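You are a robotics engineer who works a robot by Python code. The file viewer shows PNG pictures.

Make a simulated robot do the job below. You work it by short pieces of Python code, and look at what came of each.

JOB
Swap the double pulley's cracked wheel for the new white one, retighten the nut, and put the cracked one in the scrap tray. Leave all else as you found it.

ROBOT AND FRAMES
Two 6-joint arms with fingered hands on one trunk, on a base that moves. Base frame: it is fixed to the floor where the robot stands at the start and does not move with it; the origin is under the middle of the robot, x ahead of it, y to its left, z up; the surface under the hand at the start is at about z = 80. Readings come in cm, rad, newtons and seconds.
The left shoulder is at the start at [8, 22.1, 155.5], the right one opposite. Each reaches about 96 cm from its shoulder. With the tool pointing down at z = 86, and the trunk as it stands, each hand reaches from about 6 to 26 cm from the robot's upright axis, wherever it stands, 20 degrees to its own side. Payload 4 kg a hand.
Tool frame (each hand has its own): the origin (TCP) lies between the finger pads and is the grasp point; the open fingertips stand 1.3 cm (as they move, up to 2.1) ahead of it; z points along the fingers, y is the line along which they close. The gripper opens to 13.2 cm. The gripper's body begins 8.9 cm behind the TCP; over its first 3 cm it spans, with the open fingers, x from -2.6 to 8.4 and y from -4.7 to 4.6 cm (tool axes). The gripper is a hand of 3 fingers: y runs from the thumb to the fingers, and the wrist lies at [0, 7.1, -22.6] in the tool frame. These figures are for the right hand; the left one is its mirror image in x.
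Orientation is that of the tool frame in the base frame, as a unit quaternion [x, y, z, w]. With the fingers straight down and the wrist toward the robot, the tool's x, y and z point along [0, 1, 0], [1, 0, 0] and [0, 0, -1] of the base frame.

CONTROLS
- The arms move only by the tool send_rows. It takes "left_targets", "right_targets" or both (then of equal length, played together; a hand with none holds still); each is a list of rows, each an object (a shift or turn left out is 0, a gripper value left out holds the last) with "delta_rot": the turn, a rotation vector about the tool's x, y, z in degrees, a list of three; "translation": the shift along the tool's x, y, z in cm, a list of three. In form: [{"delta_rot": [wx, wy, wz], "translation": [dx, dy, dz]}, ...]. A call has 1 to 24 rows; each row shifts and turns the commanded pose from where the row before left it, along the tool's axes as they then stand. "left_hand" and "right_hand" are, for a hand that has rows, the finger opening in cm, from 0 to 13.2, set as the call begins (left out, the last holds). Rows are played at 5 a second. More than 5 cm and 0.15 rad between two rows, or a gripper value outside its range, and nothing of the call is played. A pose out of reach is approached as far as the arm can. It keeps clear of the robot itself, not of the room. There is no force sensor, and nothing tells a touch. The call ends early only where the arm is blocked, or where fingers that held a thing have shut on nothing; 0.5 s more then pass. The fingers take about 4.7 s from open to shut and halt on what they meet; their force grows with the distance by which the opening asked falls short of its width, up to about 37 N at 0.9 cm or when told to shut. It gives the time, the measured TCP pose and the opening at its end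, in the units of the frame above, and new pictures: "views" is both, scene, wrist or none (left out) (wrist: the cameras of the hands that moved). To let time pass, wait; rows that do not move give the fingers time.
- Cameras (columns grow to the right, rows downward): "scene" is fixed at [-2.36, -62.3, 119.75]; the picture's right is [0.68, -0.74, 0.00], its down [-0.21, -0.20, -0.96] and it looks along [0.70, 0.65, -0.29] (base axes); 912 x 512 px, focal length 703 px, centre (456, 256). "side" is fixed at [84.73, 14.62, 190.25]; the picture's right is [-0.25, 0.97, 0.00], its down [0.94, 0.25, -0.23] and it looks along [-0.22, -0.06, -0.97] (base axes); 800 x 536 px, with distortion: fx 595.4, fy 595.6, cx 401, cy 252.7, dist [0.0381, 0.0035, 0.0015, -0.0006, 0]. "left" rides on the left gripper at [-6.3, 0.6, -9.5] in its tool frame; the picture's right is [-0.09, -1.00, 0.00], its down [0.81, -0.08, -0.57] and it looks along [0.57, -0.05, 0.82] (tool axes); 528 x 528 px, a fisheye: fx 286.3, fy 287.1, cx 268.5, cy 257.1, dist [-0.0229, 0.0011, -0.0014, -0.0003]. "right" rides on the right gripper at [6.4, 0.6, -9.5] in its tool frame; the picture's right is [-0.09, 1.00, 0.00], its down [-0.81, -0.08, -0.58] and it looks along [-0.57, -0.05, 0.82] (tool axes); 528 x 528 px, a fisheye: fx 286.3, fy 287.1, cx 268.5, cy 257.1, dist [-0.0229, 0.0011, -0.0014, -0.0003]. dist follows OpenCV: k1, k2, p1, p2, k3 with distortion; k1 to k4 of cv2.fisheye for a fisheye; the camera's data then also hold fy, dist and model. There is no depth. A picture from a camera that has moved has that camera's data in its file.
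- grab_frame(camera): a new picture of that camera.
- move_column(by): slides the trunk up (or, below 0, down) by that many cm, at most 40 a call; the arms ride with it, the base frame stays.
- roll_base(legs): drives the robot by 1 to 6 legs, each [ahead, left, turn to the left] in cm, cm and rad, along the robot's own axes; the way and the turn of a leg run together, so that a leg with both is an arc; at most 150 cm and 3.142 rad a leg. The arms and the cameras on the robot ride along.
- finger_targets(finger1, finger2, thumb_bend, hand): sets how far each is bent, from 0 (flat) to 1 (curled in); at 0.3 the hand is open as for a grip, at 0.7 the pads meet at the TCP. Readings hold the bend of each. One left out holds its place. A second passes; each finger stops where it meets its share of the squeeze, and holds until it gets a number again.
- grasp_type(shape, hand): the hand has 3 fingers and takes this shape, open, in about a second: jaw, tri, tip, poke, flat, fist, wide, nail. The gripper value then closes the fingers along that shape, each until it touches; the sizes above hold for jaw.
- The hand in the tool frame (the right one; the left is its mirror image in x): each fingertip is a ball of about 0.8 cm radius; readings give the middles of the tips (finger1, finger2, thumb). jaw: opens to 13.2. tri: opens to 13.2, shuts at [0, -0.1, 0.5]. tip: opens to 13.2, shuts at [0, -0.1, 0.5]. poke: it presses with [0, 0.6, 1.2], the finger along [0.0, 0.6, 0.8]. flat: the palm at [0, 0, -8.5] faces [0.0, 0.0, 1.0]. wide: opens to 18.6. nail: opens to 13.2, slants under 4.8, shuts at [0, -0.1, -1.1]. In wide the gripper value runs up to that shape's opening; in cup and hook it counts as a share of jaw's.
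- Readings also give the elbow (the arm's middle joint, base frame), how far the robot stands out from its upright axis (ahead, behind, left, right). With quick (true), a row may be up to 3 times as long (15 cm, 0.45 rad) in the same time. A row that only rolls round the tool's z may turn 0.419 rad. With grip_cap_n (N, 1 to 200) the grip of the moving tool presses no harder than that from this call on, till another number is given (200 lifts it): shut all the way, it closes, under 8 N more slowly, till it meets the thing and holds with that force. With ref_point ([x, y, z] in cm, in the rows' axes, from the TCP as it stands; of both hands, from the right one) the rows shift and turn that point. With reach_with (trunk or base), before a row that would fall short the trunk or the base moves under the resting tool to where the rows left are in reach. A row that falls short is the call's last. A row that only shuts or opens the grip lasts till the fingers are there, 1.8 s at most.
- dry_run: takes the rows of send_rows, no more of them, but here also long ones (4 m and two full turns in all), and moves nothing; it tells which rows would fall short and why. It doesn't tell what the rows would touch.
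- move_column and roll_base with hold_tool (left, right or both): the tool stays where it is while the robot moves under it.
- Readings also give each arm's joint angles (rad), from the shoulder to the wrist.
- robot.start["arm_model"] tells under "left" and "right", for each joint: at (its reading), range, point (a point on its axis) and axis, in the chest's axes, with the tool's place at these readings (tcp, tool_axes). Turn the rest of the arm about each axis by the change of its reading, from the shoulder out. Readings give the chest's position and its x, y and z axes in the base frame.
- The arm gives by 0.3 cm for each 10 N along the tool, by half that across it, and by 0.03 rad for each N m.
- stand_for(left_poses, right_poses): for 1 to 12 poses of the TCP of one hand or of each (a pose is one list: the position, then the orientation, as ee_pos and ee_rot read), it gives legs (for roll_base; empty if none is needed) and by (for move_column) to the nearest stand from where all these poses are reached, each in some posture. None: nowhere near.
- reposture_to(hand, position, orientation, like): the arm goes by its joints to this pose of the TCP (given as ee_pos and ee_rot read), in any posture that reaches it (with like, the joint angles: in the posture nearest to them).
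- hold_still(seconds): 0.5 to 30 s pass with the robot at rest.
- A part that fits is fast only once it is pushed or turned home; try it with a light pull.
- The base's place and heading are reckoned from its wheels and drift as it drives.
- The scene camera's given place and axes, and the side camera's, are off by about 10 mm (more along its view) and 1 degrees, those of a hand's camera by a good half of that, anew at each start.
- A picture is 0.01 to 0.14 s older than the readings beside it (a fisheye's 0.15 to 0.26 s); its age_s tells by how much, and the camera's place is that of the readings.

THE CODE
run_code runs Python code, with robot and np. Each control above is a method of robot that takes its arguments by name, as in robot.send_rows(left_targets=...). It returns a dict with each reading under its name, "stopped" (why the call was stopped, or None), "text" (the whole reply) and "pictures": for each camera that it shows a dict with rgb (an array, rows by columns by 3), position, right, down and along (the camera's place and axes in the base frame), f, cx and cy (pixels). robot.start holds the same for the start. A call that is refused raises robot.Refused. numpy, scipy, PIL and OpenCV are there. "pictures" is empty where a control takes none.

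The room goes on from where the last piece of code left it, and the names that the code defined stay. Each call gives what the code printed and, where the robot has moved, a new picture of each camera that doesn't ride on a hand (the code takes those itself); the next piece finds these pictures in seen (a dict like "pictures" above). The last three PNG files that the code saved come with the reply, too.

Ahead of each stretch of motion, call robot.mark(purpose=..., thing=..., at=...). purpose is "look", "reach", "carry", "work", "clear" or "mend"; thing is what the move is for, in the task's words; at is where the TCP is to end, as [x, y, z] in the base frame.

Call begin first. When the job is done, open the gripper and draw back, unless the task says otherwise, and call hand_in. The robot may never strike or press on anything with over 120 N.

Request:
begin()

```text
The code runs in /workdir/runs/start0.
clock: 0.0
left_ee_pos: [44.19, 59.38, 95.44]
left_ee_rot: [0.707, 0.707, -0.001, -0.001]
left_opening: 13.19
left_shape: jaw
left_bend: [0.3, 0.3, 0.3]
left_fingertips: [[-1.25, 7.42, 0.47], [1.2, 7.44, 0.51], [0.06, -7.46, 0.42]]
left_joint angles: [0.714, 0.564, 0.0, 0.894, -0.475, -1.977, -0.785]
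left_elbow: [25.84, 37.28, 125.74]
right_ee_pos: [60.41, -32.12, 95.64]
right_ee_rot: [0.707, 0.707, -0.001, -0.001]
right_opening: 13.19
right_shape: jaw
right_bend: [0.3, 0.3, 0.3]
right_fingertips: [[1.22, 7.34, 0.45], [-1.19, 7.36, 0.45], [0.01, -7.5, 0.36]]
right_joint angles: [0.169, 0.724, 0.0, 0.609, -0.12, -2.021, -0.183]
right_elbow: [35.12, -26.77, 129.88]
trunk travel left (down, up): [-80.8, 3.2]
robot x, y, heading: [-0.15, 0.04, 0.001]
stands out: [73.6, 29.0, 64.9, 36.7]
chest position: [0.6, 0.1, 155.55]
chest axes: [[1.0, 0.0, -0.0031], [0.0, 1.0, -0.0007], [0.0031, 0.0007, 1.0]]
at 0 s; pictures: scene, side
```

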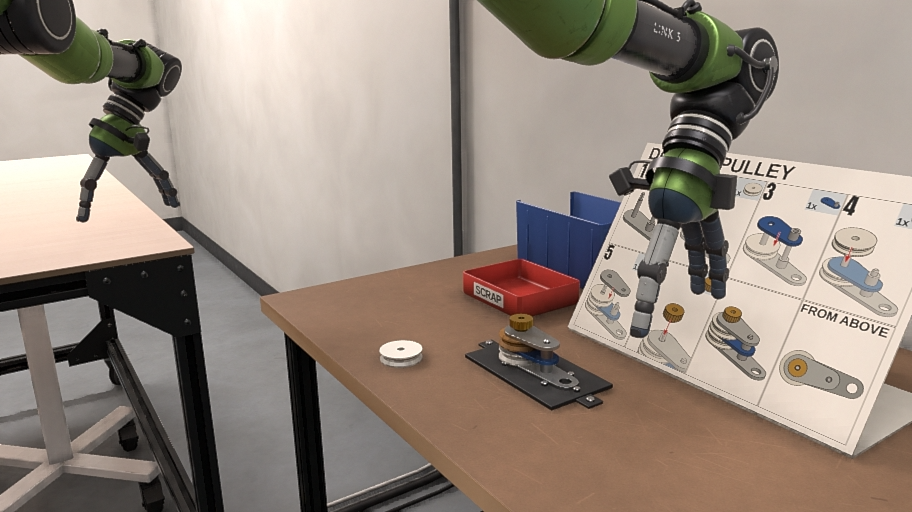

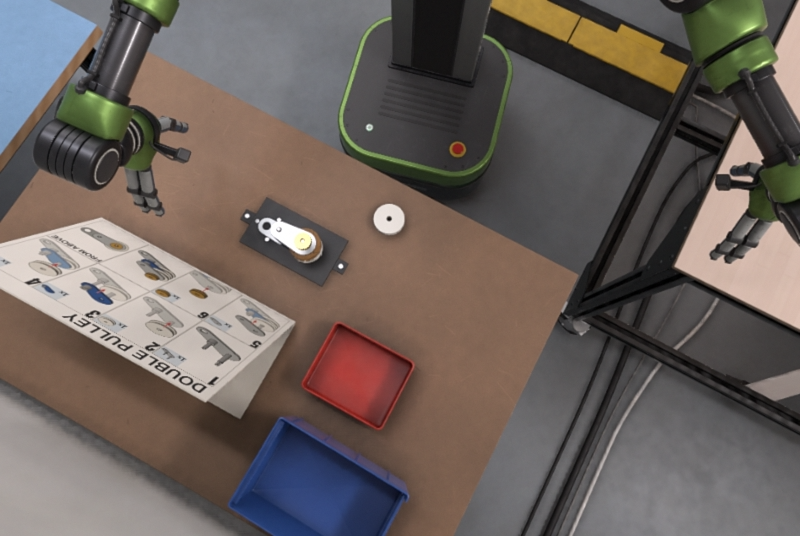

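```python
from PIL import Image
import cv2, json
st=robot.start
print(st.keys())
print(st['arm_model'])
P=st['pictures']
for k,v in P.items():
    print(k,{a:(b if a!='rgb' else b.shape) for a,b in v.items()})
def crop(p,box,s,name):
    im=Image.fromarray(np.asarray(p['rgb'] if isinstance(p,dict) else p).astype(np.uint8)).crop(box)
    im=im.resize((int(im.width*s),int(im.height*s)),Image.BICUBIC); im.save(name)
crop(P['scene'],(450,290,630,420),6,'a.png')
crop(P['scene'],(560,130,912,460),3,'b.png')
crop(P['side'],(230,180,420,300),6,'c.png')
```

```text
dict_keys(['stopped', 'text', 'clock', 'left_ee_pos', 'left_ee_rot', 'left_opening', 'left_shape', 'left_bend', 'left_fingertips', 'left_joint angles', 'left_elbow', 'right_ee_pos', 'right_ee_rot', 'right_opening', 'right_shape', 'right_bend', 'right_fingertips', 'right_joint angles', 'right_elbow', 'trunk travel left (down, up)', 'robot x, y, heading', 'stands out', 'chest position', 'chest axes', 'pictures', 'arm_model'])
{'left': {'at': [0.71367, 0.56461, 0.0, 0.89291, -0.47403, -1.97693, -0.7861], 'range': [[-1.8675, 1.8675], [-1.15192, 2.16421], [0.0, 0.0], [0.03491, 2.56563], [-2.86234, 2.86234], [-2.00713, 2.00713], [-3.00197, 3.00197]], 'point': [[7.48, 21.96, 10.41], [7.51, 21.97, 0.05], [12.09, 25.92, -9.43], [25.2, 37.23, -29.53], [33.11, 44.07, -34.51], [50.58, 59.2, -37.07], [46.11, 59.2, -42.46]], 'axis': [[-0.0031, -0.0007, 1.0], [0.6547, -0.7559, 0.0015], [0.0, 0.0, 0.0], [0.6547, -0.7559, 0.0015], [-0.7514, -0.6505, 0.1103], [0.5449, -0.7061, -0.4523], [0.6387, 0.0, 0.7694]], 'slides': [False, False, False, False, False, False, False], 'tcp': [43.63, 59.21, -59.67], 'tool_axes': [[-0.0006, 1.0, 0.0006], [1.0, 0.0006, 0.0053], [0.0053, 0.0006, -1.0]]}, 'right': {'at': [0.16965, 0.72518, 0.0, 0.60999, -0.1206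, -2.02144, -0.18326], 'range': [[-1.8675, 1.8675], [-1.15192, 2.16421], [0.0, 0.0], [0.03491, 2.56563], [-2.86234, 2.86234], [-2.00713, 2.00713], [-3.00197, 3.00197]], 'point': [[7.48, -22.2, 10.38], [7.51, -22.19, 0.02], [14.89, -23.45, -8.38], [34.91, -26.85, -25.44], [44.54, -28.49, -31.66], [66.85, -32.31, -37.02], [62.37, -32.3, -42.41]], 'axis': [[0.0031, 0.0007, -1.0], [-0.1688, -0.9857, -0.0012], [0.0, 0.0, 0.0], [-0.1688, -0.9857, -0.0012], [0.9591, -0.164, -0.2306], [-0.1403, -0.9833, 0.1158], [-0.639, 0.0005, -0.7692]], 'slides': [False, False, False, False, False, False, False], 'tcp': [59.89, -32.29, -59.62], 'tool_axes': [[0.0001, 1.0, 0.0007], [1.0, -0.0001, 0.005], [0.005, 0.0007, -1.0]]}}
scene {'position': array([ -2.36, -62.3 , 119.75]), 'right': array([ 0.6777, -0.7353,  0.    ]), 'down': array([-0.2145, -0.1977, -0.9565]), 'along': array([ 0.7034,  0.6482, -0.2917]), 'f': 703.4, 'cx': 456.0, 'cy': 256.0, 'age_s': 0.051, 'rgb': (512, 912, 3)}
right {'position': array([ 60.99, -25.88, 105.02]), 'right': array([ 0.9957, -0.0929, -0.0024]), 'down': array([-0.0745, -0.8138,  0.5764]), 'along': array([-0.0555, -0.5738, -0.8172]), 'f': 286.3, 'cx': 268.5, 'cy': 257.1, 'fy': 287.1, 'dist': array([-0.0229,  0.0011, -0.0014, -0.0003]), 'model': 'fisheye', 'age_s': 0.208, 'rgb': (528, 528, 3)}
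left {'position': array([ 44.92,  52.92, 104.92]), 'right': array([-0.9957, -0.0921, -0.0019]), 'down': array([-0.0766,  0.8158,  0.5733]), 'along': array([-0.0512,  0.571 , -0.8193]), 'f': 286.3, 'cx': 268.5, 'cy': 257.1, 'fy': 287.1, 'dist': array([-0.0229,  0.0011, -0.0014, -0.0003]), 'model': 'fisheye', 'age_s': 0.228, 'rgb': (528, 528, 3)}
side {'position': array([ 84.73,  14.62, 190.25]), 'right': array([-0.2526,  0.9676,  0.    ]), 'down': array([ 0.9416,  0.2458, -0.2301]), 'along': array([-0.2226, -0.0581, -0.9732]), 'f': 595.4, 'cx': 401.0, 'cy': 252.7, 'fy': 595.6, 'dist': array([ 0.0381,  0.0035,  0.0015, -0.0006,  0.    ]), 'model': 'radial', 'age_s': 0.037, 'rgb': (536, 800, 3)}
at 0 s; pictures: a.png, b.png, c.png
```

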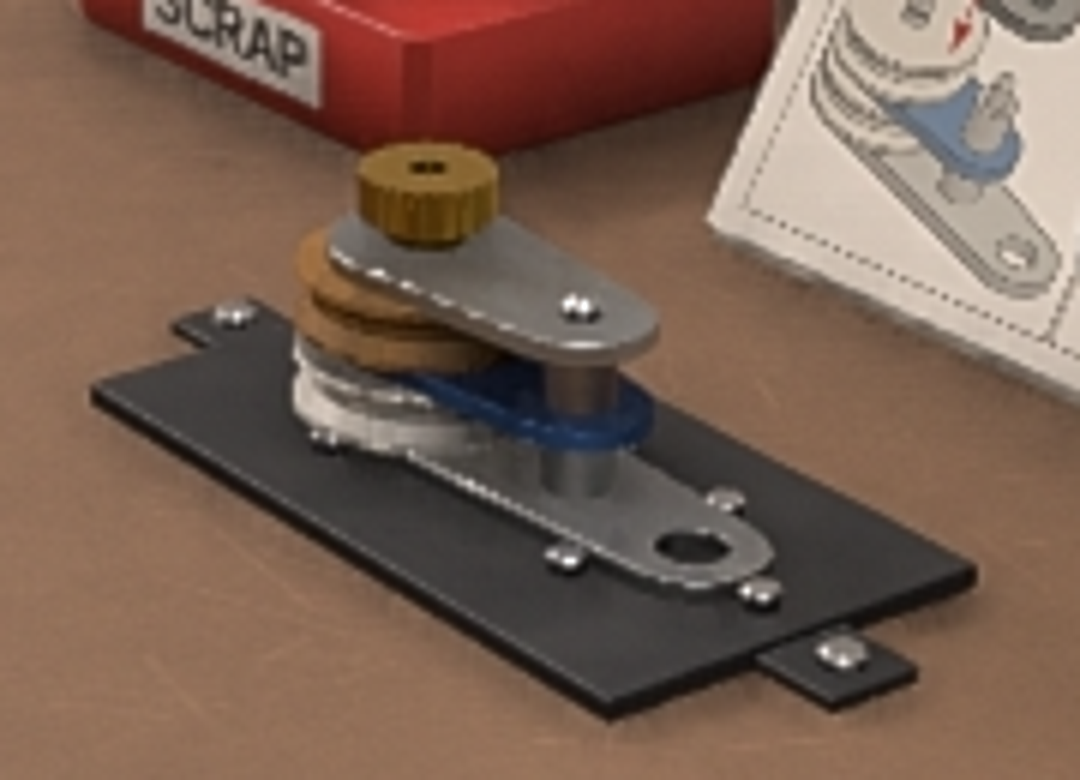

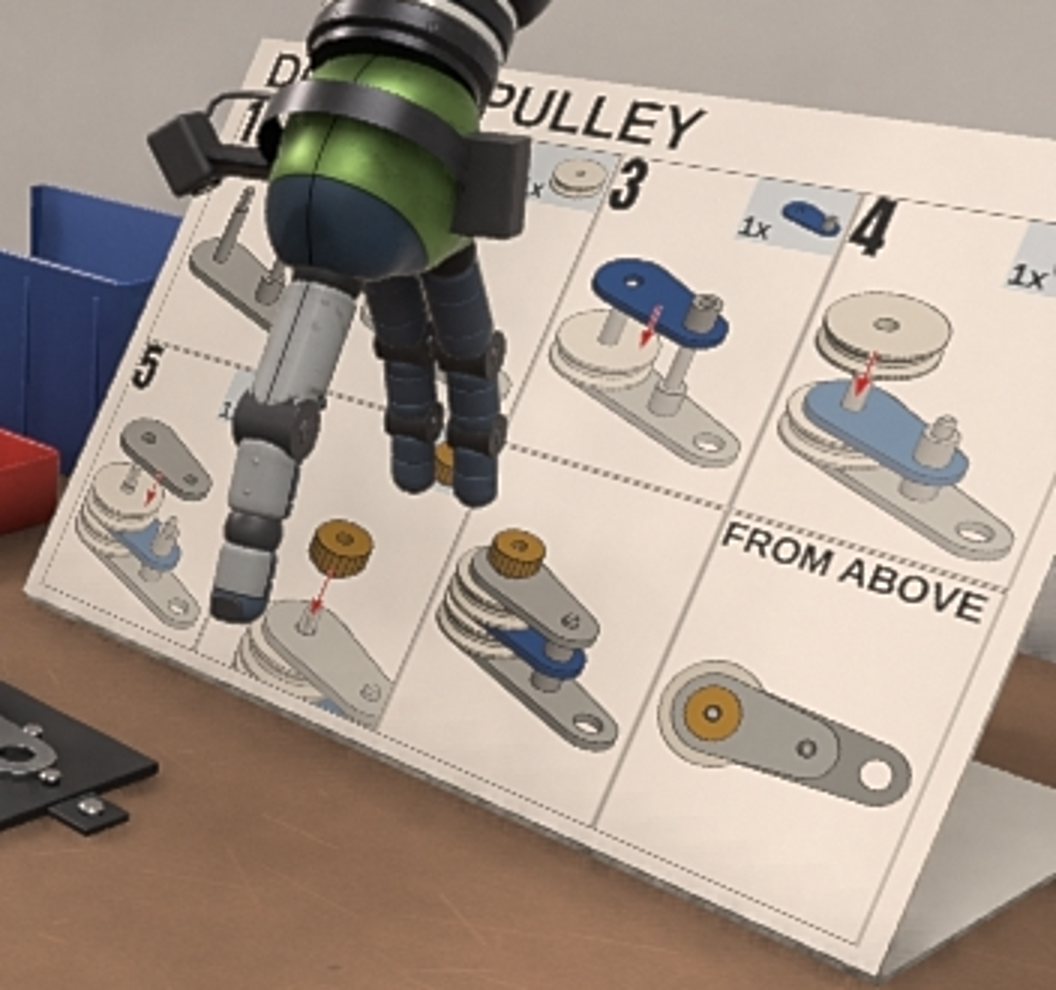

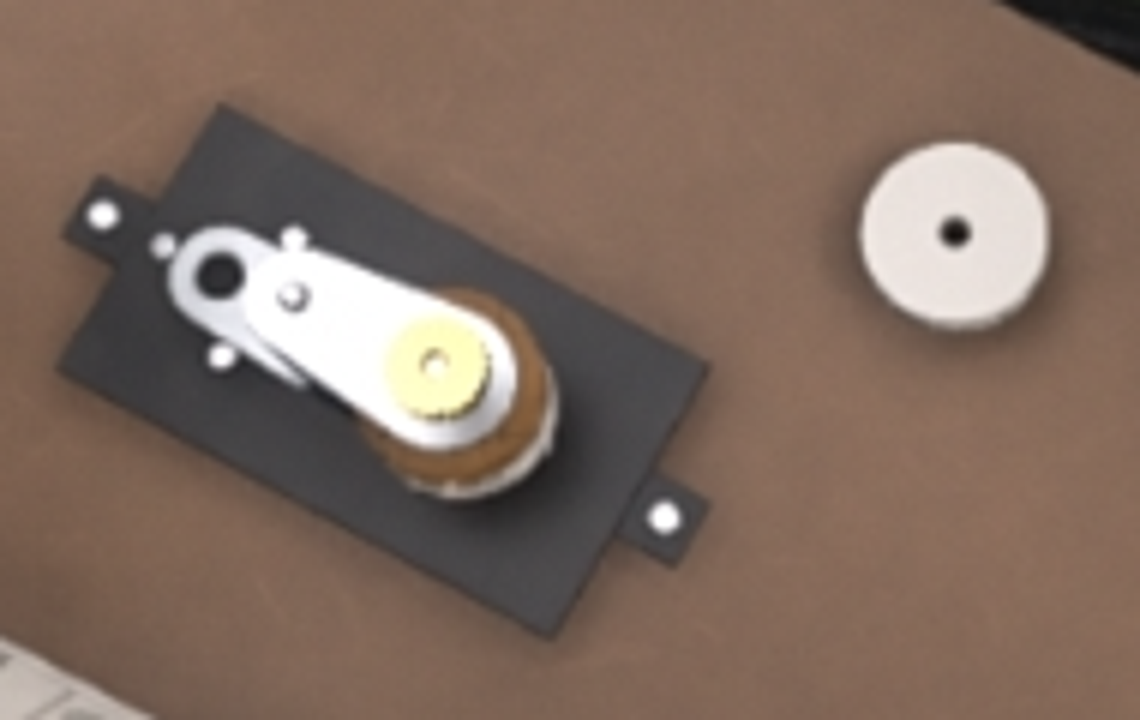

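```python
from scipy.spatial.transform import Rotation as Rot
def grab(cam,n=1):
    ims=[]
    for i in range(n):
        r=robot.grab_frame(camera=cam)
        p=r['pictures'][cam]; ims.append(p['rgb'].astype(np.float32))
    p=dict(p); p['rgb']=np.mean(ims,0); p['r']={k:v for k,v in r.items() if k not in('pictures','text')}
    return p
def ray(p,u,v):
    K=np.array([[p['f'],0,p['cx']],[0,p.get('fy',p['f']),p['cy']],[0,0,1.]])
    pt=np.array([[[u,v]]],float)
    m=p.get('model')
    if m=='fisheye': x,y=cv2.fisheye.undistortPoints(pt,K,np.array(p['dist'],float))[0,0]
    elif m=='radial': x,y=cv2.undistortPoints(pt,K,np.array(p['dist'],float))[0,0]
    else: x,y=(u-p['cx'])/p['f'],(v-p['cy'])/p['f']
    d=x*np.array(p['right'])+y*np.array(p['down'])+np.array(p['along'])
    return np.array(p['position'],float),d/np.linalg.norm(d)
def proj(p,X):
    X=np.atleast_2d(X)-p['position']
    c=X@np.array([p['right'],p['down'],p['along']]).T
    x,y=c[:,0]/c[:,2],c[:,1]/c[:,2]
    m=p.get('model')
    if m=='fisheye':
        k=p['dist']; rr=np.hypot(c[:,0],c[:,1]); th=np.arctan2(rr,c[:,2])
        td=th*(1+k[0]*th**2+k[1]*th**4+k[2]*th**6+k[3]*th**8)
        x,y=c[:,0]/np.maximum(rr,1e-9)*td,c[:,1]/np.maximum(rr,1e-9)*td
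    elif m=='radial':
        k1,k2,p1,p2,k3=p['dist']; r2=x*x+y*y; s=1+k1*r2+k2*r2*r2+k3*r2**3
        x,y=x*s+2*p1*x*y+p2*(r2+2*x*x), y*s+p1*(r2+2*y*y)+2*p2*x*y
    return np.c_[p['cx']+p['f']*x,p['cy']+p.get('fy',p['f'])*y]
def onz(p,u,v,z):
    o,d=ray(p,u,v); return o+d*(z-o[2])/d[2]
def tri(rays):
    A=np.zeros((3,3));b=np.zeros(3)
    for o,d in rays:
        M=np.eye(3)-np.outer(d,d);A+=M;b+=M@o
    X=np.linalg.solve(A,b)
    return X,[round(float(np.linalg.norm(np.cross(X-o,d))),3) for o,d in rays]
np.set_printoptions(precision=3,suppress=True)
S0=grab('scene',6); D0=grab('side',6); R0=grab('right',3)
print(S0['r'])
a=lambda x,y:(450+x/6-.5,290+y/6-.5); c=lambda x,y:(230+x/6-.5,180+y/6-.5)
pts={'nut':(a(428,167),c(435,363)),'pin':(a(579,305),c(293,295)),'boltR':(a(841,652),c(103,214)),'boltL':(a(232,313),c(664,517)),'eye':(a(692,546),c(220,276)),
'c1':(a(611,706),c(221,102)),'c2':(a(976,566),c(56,368)),'c3':(a(91,386),c(710,366)),'new':((400.5,348.5),c(955,232))}
for k,(u,v) in pts.items(): print(k,*tri([ray(S0,*u),ray(D0,*v)]))
crop(S0,(480,300,600,400),9,'a.png'); crop(R0,(0,0,528,528),2,'b.png'); crop(S0,(360,325,440,380),10,'c.png')
```

```text
{'stopped': None, 'taken': ''}
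nut [ 63.944 -10.603  85.963] [1.375, 1.375]
pin [ 62.619 -15.666  84.683] [1.276, 1.276]
boltR [ 60.583 -23.504  80.44 ] [1.23, 1.23]
boltL [65.779 -3.591 79.936] [1.459, 1.459]
eye [ 61.749 -19.203  80.782] [1.295, 1.295]
c1 [ 56.12  -21.144  80.262] [1.376, 1.376]
c2 [ 65.732 -23.425  80.256] [1.21, 1.21]
c3 [60.761 -3.591 79.848] [1.56, 1.56]
new [54.932  2.885 80.704] [1.705, 1.705]
at 0 s; pictures: a.png, b.png, c.png
```

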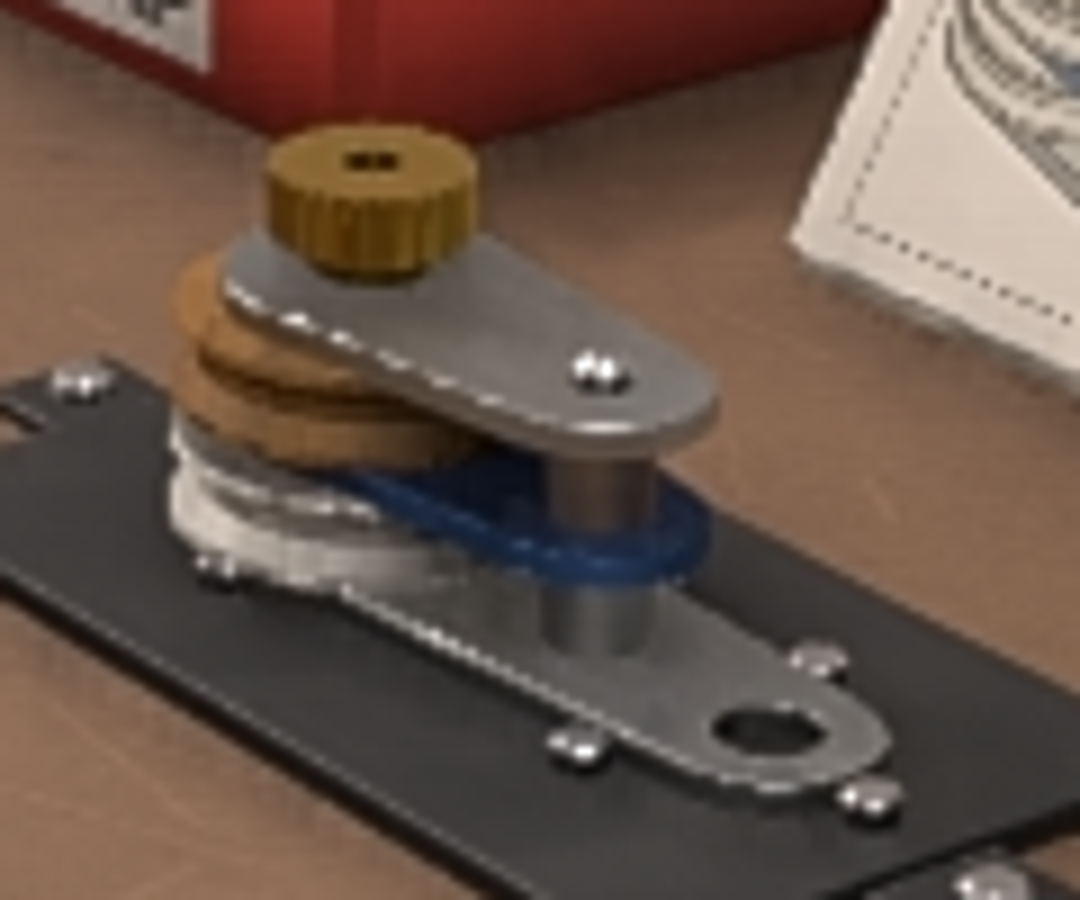

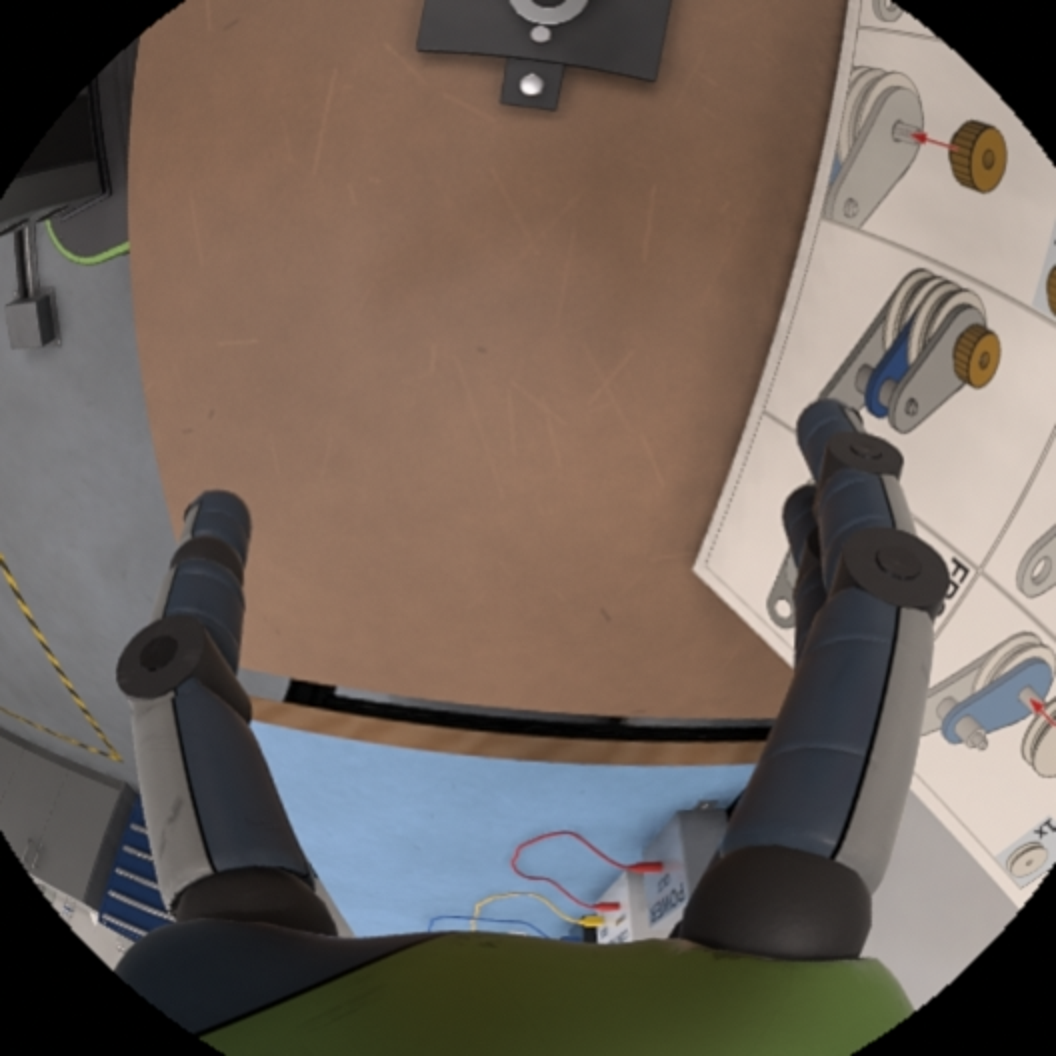

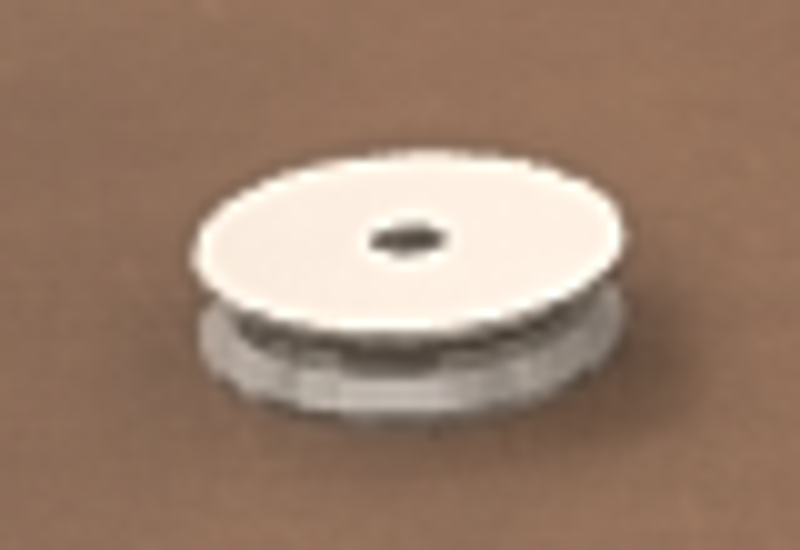

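```python
from PIL import ImageDraw
def tips(r,h):
    R=Rot.from_quat(r[h+'_ee_rot']); return np.array(r[h+'_ee_pos'])+R.apply(np.array(r[h+'_fingertips']))
def cropm(p,box,s,pts=(),name=None,grid=None,col=(255,0,0),gain=1.0):
    im=Image.fromarray(np.clip(np.asarray(p['rgb'])*gain,0,255).astype(np.uint8)).crop(box)
    im=im.resize((int(im.width*s),int(im.height*s)),Image.BICUBIC); d=ImageDraw.Draw(im)
    for u,v in pts:
        x,y=(u+.5-box[0])*s,(v+.5-box[1])*s; d.ellipse([x-1.5,y-1.5,x+1.5,y+1.5],fill=col)
    if name: im.save(name)
    return im
def hcat(ims,name):
    W=sum(i.width for i in ims);H=max(i.height for i in ims);o=Image.new('RGB',(W,H));x=0
    for i in ims:o.paste(i,(x,0));x+=i.width
    o.save(name)
tr,tl=tips(st,'right'),tips(st,'left')
hcat([cropm(S0,(620,250,740,350),6,proj(S0,tr)),cropm(S0,(70,150,190,250),6,proj(S0,tl))],'a.png')
hcat([cropm(D0,(110,110,210,230),6,proj(D0,tr)),cropm(D0,(690,150,790,270),6,proj(D0,tl))],'b.png')
cropm(R0,(0,0,528,528),2,proj(R0,tr),'c.png')
for k,(u,v),z in [('boltR',(531,85),80.6),('c1',(417,50),80.4),('c2',(656,79),80.4)]: print(k,onz(R0,u/2-.5,v/2-.5,z))
AM=st['arm_model']
def fk(h,q):
    m=AM[h]; R=np.eye(3);t=np.zeros(3); pts=[]
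    for i in range(7):
        ax=np.array(m['axis'][i]);p=np.array(m['point'][i]); pts.append(R@p+t)
        if np.linalg.norm(ax)<.5: continue
        Ri=Rot.from_rotvec(ax/np.linalg.norm(ax)*(q[i]-m['at'][i])).as_matrix()
        t=R@(p-Ri@p)+t; R=R@Ri
    return R@np.array(m['tcp'])+t, R@np.array(m['tool_axes']).T, pts
from scipy.optimize import least_squares
R00=Rot.from_matrix(np.array([[0,1,0],[1,0,0],[0,0,-1.]]))
def ori(psi): return Rot.from_euler('z',psi,degrees=True)*R00
def ik(h,pos,R,q0,chest):
    idx=[0,1,3,4,5,6]
    def f(x):
        q=np.zeros(7);q[idx]=x;p,Rm,_=fk(h,q)
        return np.r_[p+chest-pos,30*(Rot.from_matrix(Rm)*R.inv()).as_rotvec()]
    s=least_squares(f,np.array(q0)[idx]); q=np.zeros(7);q[idx]=s.x
    rg=np.array(AM[h]['range']); mg=np.minimum(q-rg[:,0],rg[:,1]-q)[idx].min()
    return q,np.linalg.norm(s.fun),mg
for cz in (150,145,140,135):
  for bx in (0,8):
    out=[]
    for sg in(-1,1):
        q=st['right_joint angles']
        for psi in range(0,200,20):
            q,e,mg=ik('right',np.array([63,-10,86.]),ori(sg*psi),q,np.array([.6+bx,.1,cz]))
            out.append((sg*psi,'X' if e>.05 else round(mg,2)))
            q[3]=max(q[3],.3)
    print(cz,bx,' '.join(f'{a}:{b}' for a,b in sorted(out,key=lambda t:t[0])))
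```

```text
boltR [ 60.986 -22.301  80.6  ]
c1 [ 56.584 -19.917  80.4  ]
c2 [ 66.06  -22.195  80.4  ]
150 0 -180:-0.49 -160:0.07 -140:0.59 -120:0.94 -100:0.75 -80:0.59 -60:0.33 -40:X -20:X 0:X 0:X 20:X 40:X 60:X 80:X 100:0.56 120:0.71 140:0.9 160:0.7 180:0.21
150 8 -180:-0.52 -160:0.01 -140:0.51 -120:0.87 -100:0.66 -80:0.46 -60:0.28 -40:0.13 -20:0.04 0:-0.01 0:-0.01 20:-0.02 40:0.01 60:0.08 80:0.21 100:0.37 120:0.57 140:0.78 160:0.7 180:0.24
145 0 -180:-0.44 -160:0.05 -140:0.51 -120:0.81 -100:0.62 -80:0.44 -60:0.28 -40:0.19 -20:X 0:X 0:X 20:X 40:X 60:0.18 80:0.25 100:0.4 120:0.58 140:0.77 160:0.61 180:0.17
145 8 -180:-0.48 -160:-0.01 -140:0.45 -120:0.75 -100:0.55 -80:0.34 -60:0.15 -40:-0.01 -20:-0.13 0:-0.2 0:-0.2 20:-0.21 40:-0.16 60:-0.07 80:0.08 100:0.25 120:0.45 140:0.66 160:0.63 180:0.2
140 0 -180:-0.41 -160:0.03 -140:0.45 -120:0.69 -100:0.5 -80:0.32 -60:0.15 -40:0.01 -20:-0.08 0:-0.11 0:-0.11 20:-0.12 40:-0.09 60:-0.02 80:0.11 100:0.27 120:0.46 140:0.65 160:0.54 180:0.13
140 8 -180:-0.45 -160:-0.02 -140:0.39 -120:0.63 -100:0.43 -80:0.23 -60:0.04 -40:-0.13 -20:-0.27 0:-0.35 0:-0.35 20:-0.36 40:-0.31 60:-0.2 80:-0.04 100:0.14 120:0.34 140:0.54 160:0.56 180:0.17
135 0 -180:-0.39 -160:0.01 -140:0.4 -120:0.57 -100:0.4 -80:0.21 -60:0.03 -40:-0.12 -20:-0.23 0:-0.29 0:-0.29 20:-0.3 40:-0.25 60:-0.15 80:-0.01 100:0.16 120:0.35 140:0.53 160:0.48 180:0.11
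135 8 -180:-0.42 -160:-0.03 -140:0.34 -120:0.5 -100:0.32 -80:0.13 -60:-0.07 -40:-0.24 -20:-0.39 0:-0.48 0:-0.48 20:-0.5 40:-0.44 60:-0.31 80:-0.15 100:0.04 120:0.24 140:0.43 160:0.5 180:0.14
at 0 s; pictures: a.png, b.png, c.png
```

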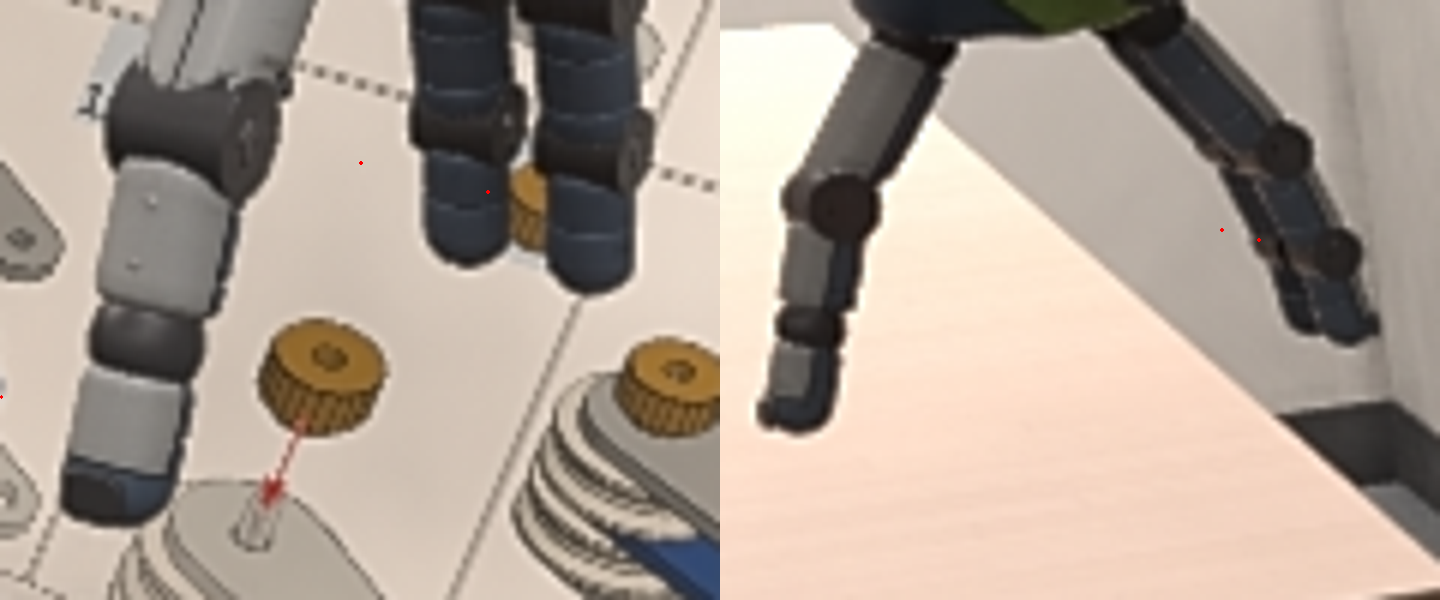

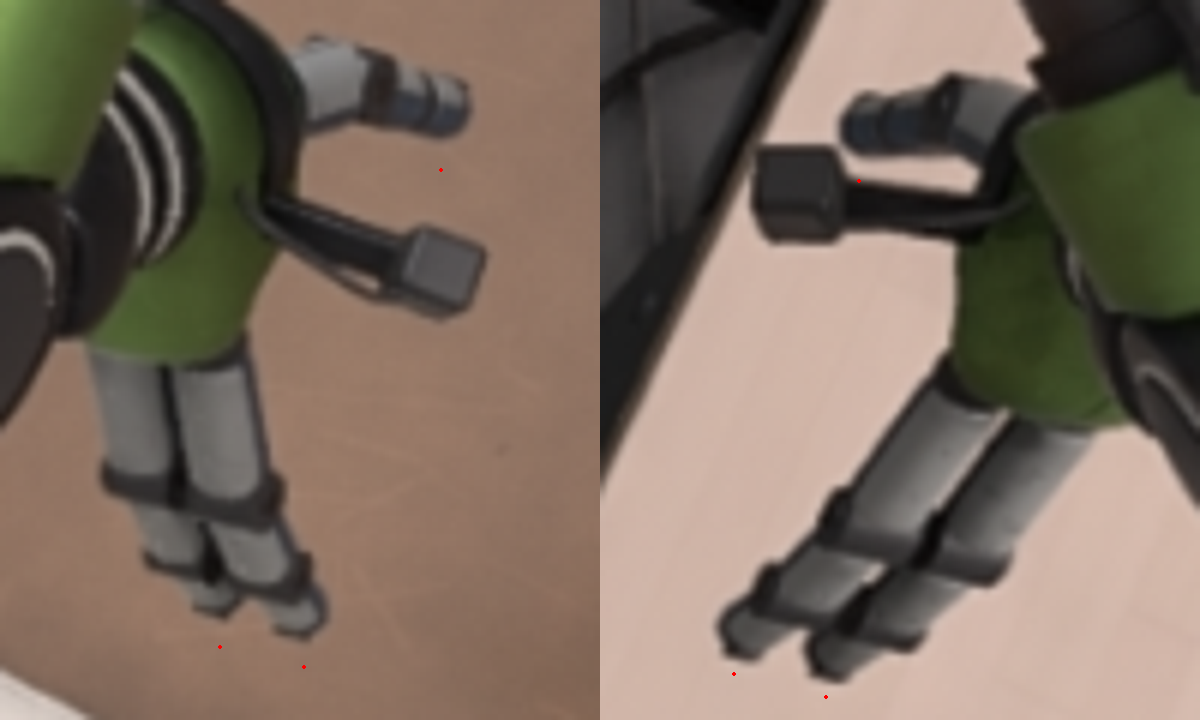

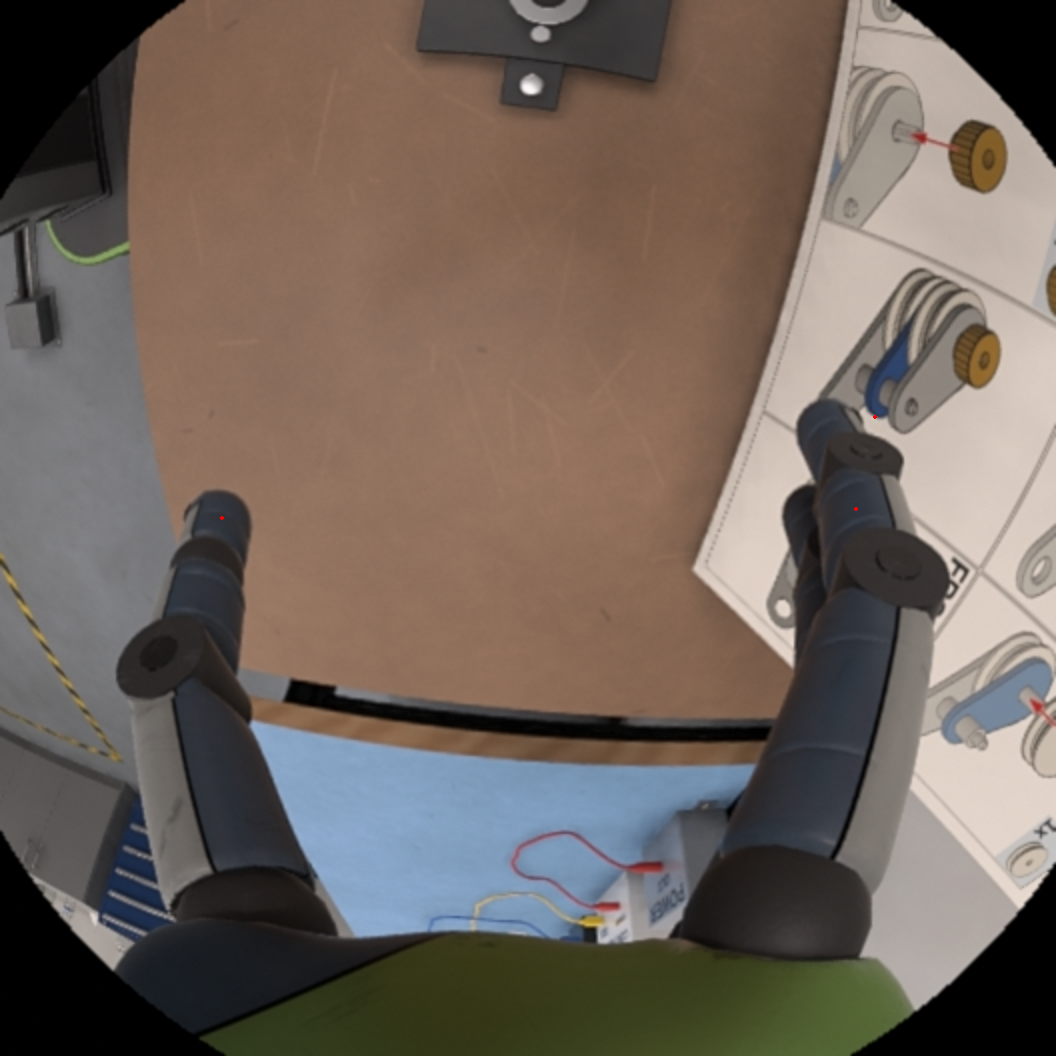

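```python
def rest(): return LAST
LAST=st
CAL={'scene':np.zeros(6),'side':np.zeros(6),'right':np.zeros(6),'left':np.zeros(6)}
def corr(p,cam,c=None):
    c=CAL[cam] if c is None else c
    M=np.array([p['right'],p['down'],p['along']]).T
    U,_,Vt=np.linalg.svd(M);M=U@Vt
    q={k:v for k,v in p.items()}
    q['position']=np.array(p['position'])+M@c[:3]
    M2=M@Rot.from_rotvec(c[3:]).as_matrix()
    q['right'],q['down'],q['along']=M2.T
    return q
OBS=[]  # (cam,pic,name or xyz,(u,v),sigma)
def px(box,s,x,y): return (box[0]+x/s-.5,box[1]+y/s-.5)
for X,uv in zip(tr,[(466,222),(590,250),(122,470)]): OBS.append(('scene',S0,X,px((620,250),6,*uv),1.))
for X,uv in zip(tl,[(625,316),(588,305),(83,402)]): OBS.append(('scene',S0,X,px((70,150),6,*uv),1.5))
for X,uv in zip(tr,[(298,607),(213,588),(440,105)]): OBS.append(('side',D0,X,px((110,110),6,*uv),1.))
for X,uv in zip(tl,[(148,627),(238,650),(270,122)]): OBS.append(('side',D0,X,px((690,150),6,*uv),1.))
for X,uv in zip(tr,[(826,428),(808,514),(221,520)]): OBS.append(('right',R0,X,px((0,0),2,*uv),2.))
for k,(u,v) in pts.items(): OBS.append(('scene',S0,k,u,.5)); OBS.append(('side',D0,k,v,.5))
for k,uv in [('boltR',(531,85)),('c1',(417,50)),('c2',(656,79))]: OBS.append(('right',R0,k,px((0,0),2,*uv),1.))
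PT={k:tri([ray(S0,*u),ray(D0,*v)])[0] for k,(u,v) in pts.items()}
def BA(verbose=True):
    cams=['scene','side','right']; names=sorted({o[2] for o in OBS if isinstance(o[2],str)})
    for n in names:
        if n not in PT: PT[n]=tri([ray(corr(o[1],o[0]),*o[3]) for o in OBS if isinstance(o[2],str) and o[2]==n])[0]
    x0=np.r_[np.concatenate([CAL[c] for c in cams]),np.concatenate([PT[n] for n in names])]
    def f(x):
        C={c:x[6*i:6*i+6] for i,c in enumerate(cams)}; Q={n:x[18+3*i:21+3*i] for i,n in enumerate(names)}
        r=[];cache={}
        for cam,p,n,uv,s in OBS:
            if id(p) not in cache: cache[id(p)]=corr(p,cam,C[cam])
            r+=list((proj(cache[id(p)],Q[n] if isinstance(n,str) else n)[0]-uv)/s)
        for c in cams:
            k=.6 if c=='right' else 1
            r+=list(C[c]/(k*np.array([1,1,1.5,.017,.017,.017])))
        return np.array(r)
    s=least_squares(f,x0,loss='soft_l1',f_scale=2,x_scale='jac'); x=s.x
    sd=np.sqrt(np.diag(np.linalg.pinv(s.jac.T@s.jac)))
    for i,c in enumerate(cams):
        CAL[c]=x[6*i:6*i+6]; print(c,CAL[c],sd[6*i:6*i+6])
    for i,n in enumerate(names):
        PT[n]=x[18+3*i:21+3*i]; print(n,PT[n],sd[18+3*i:21+3*i])
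    if verbose:
        for i,o in enumerate(OBS):
            e=s.fun[2*i:2*i+2]
            if np.abs(e).max()>1.5: print('res',i,o[0],o[2],e*o[4])
BA()
Dc=corr(D0,'side');Sc=corr(S0,'scene')
for k,u,v in [('cardL',(569,327),(295,321)),('cardR',(853,454),(102,218)),('cardTL',(647,143),(207,402)),('tableC',(261,297),(578,274)),('tr1',(463,272),(414,364)),('tr2',(519,296),(337,323)),('tr3',(580,281),(302,386)),('tr4',(520,259),(381,430))]:
    print(k,*tri([ray(Sc,*u),ray(Dc,*v)]))
```

```text
scene [-1.414 -1.073 -0.568  0.004 -0.007  0.012] [0.401 0.454 0.327 0.005 0.004 0.003]
side [ 0.006  0.423  0.454 -0.011 -0.001 -0.003] [0.669 0.662 0.144 0.006 0.006 0.001]
right [ 0.681 -0.196 -1.065 -0.009  0.003 -0.002] [0.172 0.107 0.12  0.007 0.009 0.005]
boltL [66.594 -1.866 80.641] [0.114 0.099 0.142]
boltR [ 61.737 -21.711  80.719] [0.102 0.076 0.117]
c1 [ 57.24  -19.35   80.533] [0.106 0.081 0.112]
c2 [ 66.906 -21.631  80.59 ] [0.107 0.079 0.13 ]
c3 [61.582 -1.875 80.498] [0.114 0.099 0.128]
eye [ 62.838 -17.407  81.175] [0.116 0.085 0.119]
new [55.634  4.524 81.413] [0.114 0.108 0.121]
nut [64.907 -8.858 86.663] [0.101 0.093 0.112]
pin [ 63.659 -13.876  85.252] [0.105 0.088 0.108]
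cardL [78.689 -7.137 80.515] [0.135, 0.135]
cardR [ 69.239 -47.862  80.631] [0.154, 0.154]
cardTL [ 93.545 -10.131 106.423] [0.057, 0.057]
tableC [56.76  41.348 79.833] [0.17, 0.17]
tr1 [80.716 15.874 83.766] [0.056, 0.056]
tr2 [77.242  0.963 83.904] [0.036, 0.036]
tr3 [89.28  -1.98  83.861] [0.124, 0.124]
tr4 [92.845 13.132 83.798] [0.14, 0.14]
at 0 s; pictures: none, as the robot has not moved
```

```python
print('other table',tri([ray(Sc,193,247),ray(Dc,676,267)]))
for z in (20,30): print('base front',onz(Dc,420,180,z),onz(Dc,345,135,z),onz(Dc,485,170,z))
print('table edge',onz(Dc,150,53,80),onz(Dc,400,181,80))
def scan(h,pos,chest,step=20):
    out=[]
    for sg in(-1,1):
        q=np.array(st[h+'_joint angles'])
        for psi in range(0,200,step):
            q,e,mg=ik(h,np.array(pos,float),ori(sg*psi),q,np.array(chest))
            out.append((sg*psi,'X' if e>.05 else round(mg,2)))
            q[3]=max(q[3],.3)
    return ' '.join(f'{a}:{b}' for a,b in sorted(set(out),key=lambda t:t[0]))
for bx,by,cz in [(12,0,151),(15,0,153),(18,0,155.5),(16,-4,153)]:
    ch=[.6+bx,.1+by,cz]; print('---',bx,by,cz)
    print('R nut',scan('right',[64.9,-8.9,86.5],ch))
    print('L axle',scan('left',[64.9,-8.9,84.4],ch))
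    print('L new',scan('left',[55.6,4.5,81.4],ch))
    print('L tray',scan('left',[83.5,7.5,82],ch))
L0=grab('left',2); cropm(L0,(0,0,528,528),2,proj(L0,tl),'a.png')
```

```text
other table (array([52.895, 55.876, 86.929]), [0.045, 0.045])
base front [25.053  4.774 20.   ] [ 16.903 -20.961  20.   ] [16.984 22.919 20.   ]
base front [28.587  5.359 30.   ] [ 20.917 -18.86   30.   ] [20.994 22.435 30.   ]
table edge [ 34.13  -51.144  80.   ] [47.446  4.583 80.   ]
--- 12 0 151
R nut -180:-0.58 -160:-0.04 -140:0.47 -120:0.89 -100:0.68 -80:0.47 -60:0.28 -40:0.13 -20:0.02 0:-0.04 20:-0.06 40:-0.02 60:0.05 80:0.18 100:0.35 120:0.54 140:0.76 160:0.75 180:0.3
L axle -180:0.79 -160:0.92 -140:0.73 -120:0.55 -100:X -80:X -60:X -40:X -20:X 0:X 20:X 40:0.34 60:0.65 80:0.82 100:0.97 120:0.57 140:0.02 160:-0.57 180:-1.07
L new -180:0.63 -160:0.95 -140:0.72 -120:0.5 -100:0.32 -80:0.17 -60:0.06 -40:0.0 -20:-0.0 0:0.04 20:0.13 40:0.26 60:0.43 80:0.64 100:0.87 120:0.79 140:0.28 160:-0.35 180:-0.91
L tray -180:X -160:X -140:X -120:X -100:X -80:X -60:X -40:X -20:X 0:X 20:X 40:X 60:X 80:X 100:X 120:X 140:X 160:X 180:X
--- 15 0 153
R nut -180:-0.63 -160:-0.07 -140:0.48 -120:0.9 -100:0.72 -80:0.5 -60:0.31 -40:0.15 -20:0.04 0:-0.03 20:-0.05 40:-0.02 60:0.06 80:0.19 100:0.35 120:0.55 140:0.77 160:0.81 180:0.35
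L axle -180:0.86 -160:0.92 -140:0.73 -120:0.57 -100:X -80:X -60:X -40:X -20:X 0:X 20:X 40:0.52 60:0.67 80:0.85 100:1.0 120:0.55 140:-0.03 160:-0.65 180:-1.14
L new -180:0.73 -160:0.97 -140:0.73 -120:0.51 -100:0.33 -80:0.19 -60:0.09 -40:0.04 -20:0.03 0:0.08 20:0.17 40:0.31 60:0.49 80:0.7 100:0.93 120:0.8 140:0.25 160:-0.43 180:-1.01
L tray -180:X -160:X -140:X -120:X -100:X -80:X -60:X -40:X -20:X 0:X 20:X 40:X 60:X 80:X 100:X 120:X 140:X 160:X 180:X
--- 18 0 155.5
R nut -180:-0.7 -160:-0.1 -140:0.49 -120:0.93 -100:0.77 -80:0.55 -60:0.36 -40:0.2 -20:0.08 0:0.01 20:-0.01 40:0.02 60:0.09 80:0.22 100:0.38 120:0.58 140:0.8 160:0.89 180:0.42
L axle -180:0.95 -160:0.92 -140:0.74 -120:0.59 -100:X -80:X -60:X -40:X -20:X 0:X 20:X 40:0.56 60:0.72 80:0.91 100:1.0 120:0.53 140:-0.1 160:-0.74 180:-1.23
L new -180:0.86 -160:0.99 -140:0.75 -120:0.54 -100:0.36 -80:0.23 -60:0.14 -40:0.1 -20:0.1 0:0.15 20:0.24 40:0.38 60:0.56 80:0.77 100:1.01 120:0.82 140:0.21 160:-0.56 180:-1.14
L tray -180:X -160:X -140:X -120:X -100:X -80:X -60:X -40:X -20:X 0:X 20:X 40:X 60:X 80:X 100:X 120:X 140:X 160:X 180:X
--- 16 -4 153
R nut -180:-0.76 -160:-0.22 -140:0.34 -120:0.8 -100:0.78 -80:0.56 -60:0.36 -40:0.2 -20:0.07 0:-0.01 20:-0.04 40:-0.02 60:0.04 80:0.16 100:0.31 120:0.5 140:0.72 160:0.91 180:0.48
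L axle -180:0.78 -160:0.91 -140:0.7 -120:0.52 -100:0.38 -80:0.3 -60:0.28 -40:X -20:X 0:0.29 20:0.32 40:0.42 60:0.58 80:0.78 100:0.99 120:0.61 140:0.06 160:-0.55 180:-1.06
L new -180:0.62 -160:0.97 -140:0.78 -120:0.55 -100:0.36 -80:0.2 -60:0.09 -40:0.02 -20:0.0 0:0.04 20:0.12 40:0.25 60:0.42 80:0.63 100:0.86 120:0.93 140:0.42 160:-0.26 180:-0.9
L tray -180:0.18 -160:X -140:X -120:X -100:X -80:X -60:X -40:X -20:X 0:X 20:X 40:X 60:X 80:X 100:X 120:X 140:X 160:0.18 180:-0.75
at 0 s; pictures: a.png
```

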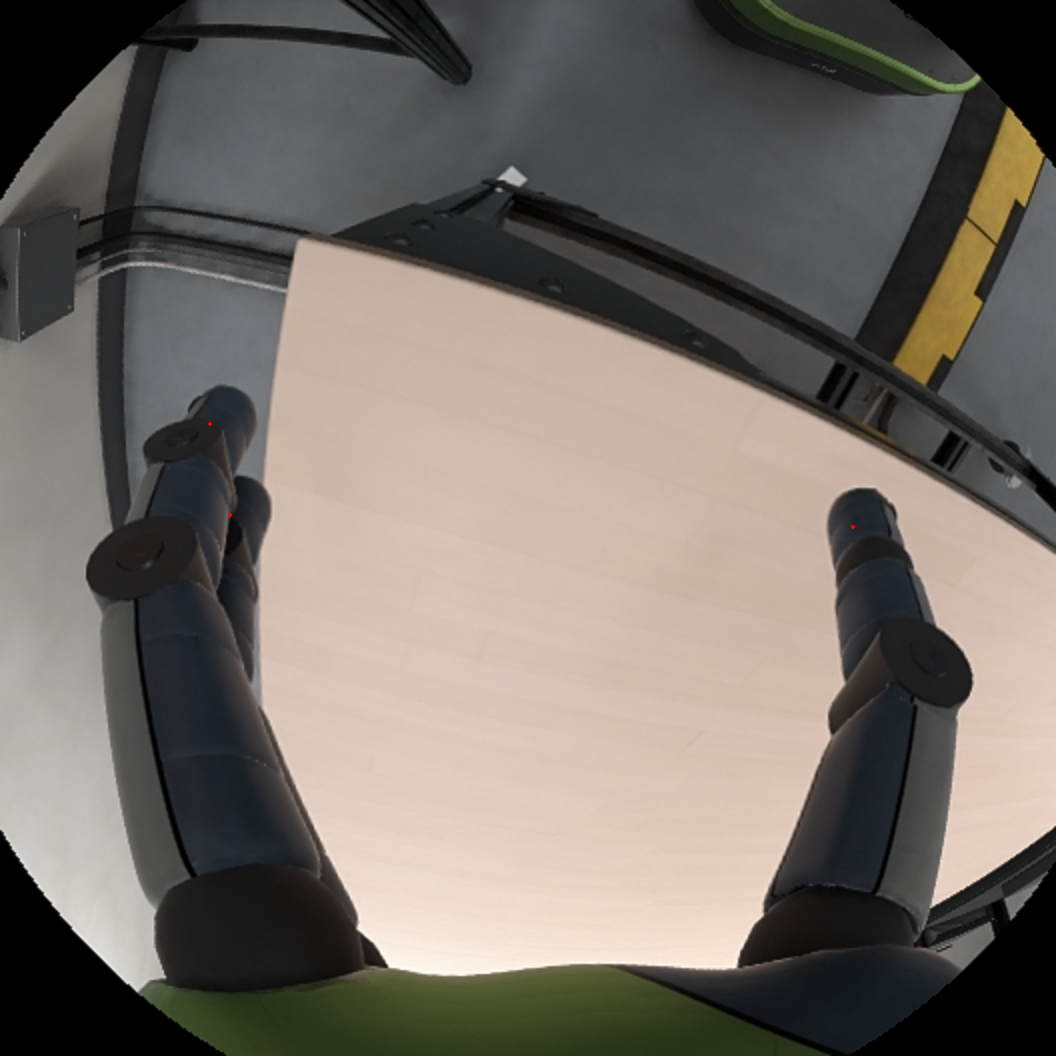

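```python
from scipy.spatial.transform import Slerp
def pose(h,r=None):
    r=r or LAST; return np.array(r[h+'_ee_pos'],float),Rot.from_quat(r[h+'_ee_rot'])
def yaw(R): y=R.apply([0,1,0]); return np.degrees(np.arctan2(y[1],y[0]))
def rows_from(p0,R0_,poses):
    rows=[];p,R=p0,R0_
    for q,Q in poses:
        rows.append({'translation':[float(v) for v in R.inv().apply(np.array(q)-p)],'delta_rot':[float(v) for v in (R.inv()*Q).as_rotvec(degrees=True)]}); p,R=np.array(q),Q
    return rows
def line(p0,psi0,p1,psi1,n,ease=False):
    ts=np.arange(1,n+1)/n
    if ease: ts=.5*ts+.5*(3*ts**2-2*ts**3)
    return [(np.array(p0,float)+(np.array(p1,float)-p0)*t,ori(psi0+(psi1-psi0)*t)) for t in ts]
def show(h,r=None):
    r=r or LAST; p,R=pose(h,r)
    print(f"t={r['clock']} stop={r['stopped']} {h} pos",p,'yaw %.1f'%yaw(R),'z',R.apply([0,0,1]),'open',r[h+'_opening'],'tips',r[h+'_fingertips'],'q',r[h+'_joint angles'],'chest',r['chest position'])
def send(h,rows,opening=None,quiet=False,**kw):
    global LAST
    a={h+'_targets':rows}
    if opening is not None: a[h+'_hand']=opening
    r=robot.send_rows(**a,**kw); LAST=r
    if not quiet or r['stopped']: show(h)
    return r
def mv(h,poses,opening=None,**kw): return send(h,rows_from(*pose(h),poses),opening,**kw)
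def dry(h,poses):
    r=robot.dry_run(**{h+'_targets':rows_from(*pose(h),poses)}); print(r['text']); return r
def chk(h,poses,chest=None):
    q=np.array(LAST[h+'_joint angles']);o=[]
    for p,R in poses:
        q,e,mg=ik(h,p,R,q,np.array(LAST['chest position'] if chest is None else chest)); o.append('X' if e>.05 else round(float(mg),2))
    print(o,q)
p0,_=pose('right')
n=12
path1=[]
for t in np.arange(1,n+1)/n:
    b=(1-t)**2*p0+2*t*(1-t)*np.array([60,-19,94.])+t*t*np.array([48.5,-12,94.5])
    path1.append((b,ori(-80*t)))
chk('right',path1); dry('right',path1)
print(st['right_ee_pos'],st['right_ee_rot'])
```

```text
[-0.02, -0.04, -0.05, -0.05, -0.04, -0.02, 0.02, 0.06, 0.11, 0.18, 0.24, 0.32] [-0.075  0.092  0.     1.541  0.699 -1.686  1.537]
right hand would fall short: row 1, 2, 3, 4, 5, 6, 7, 8, 9, 10, 11, 12 (row 1: joint 5 at its end (1 is at the shoulder); short by 1.1 cm and 0.052 rad; another posture of the arm reaches the last pose; with reach_with the robot looks for a place from which the rows are in reach)
right fingertips at the last pose, as now bent (base frame): [[50.8, -19.2, 94.0], [48.5, -19.6, 94.0], [47.1, -4.7, 94.1]]
[60.41, -32.12, 95.64] [0.707, 0.707, -0.001, -0.001]
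at 0 s; pictures: scene, side
```

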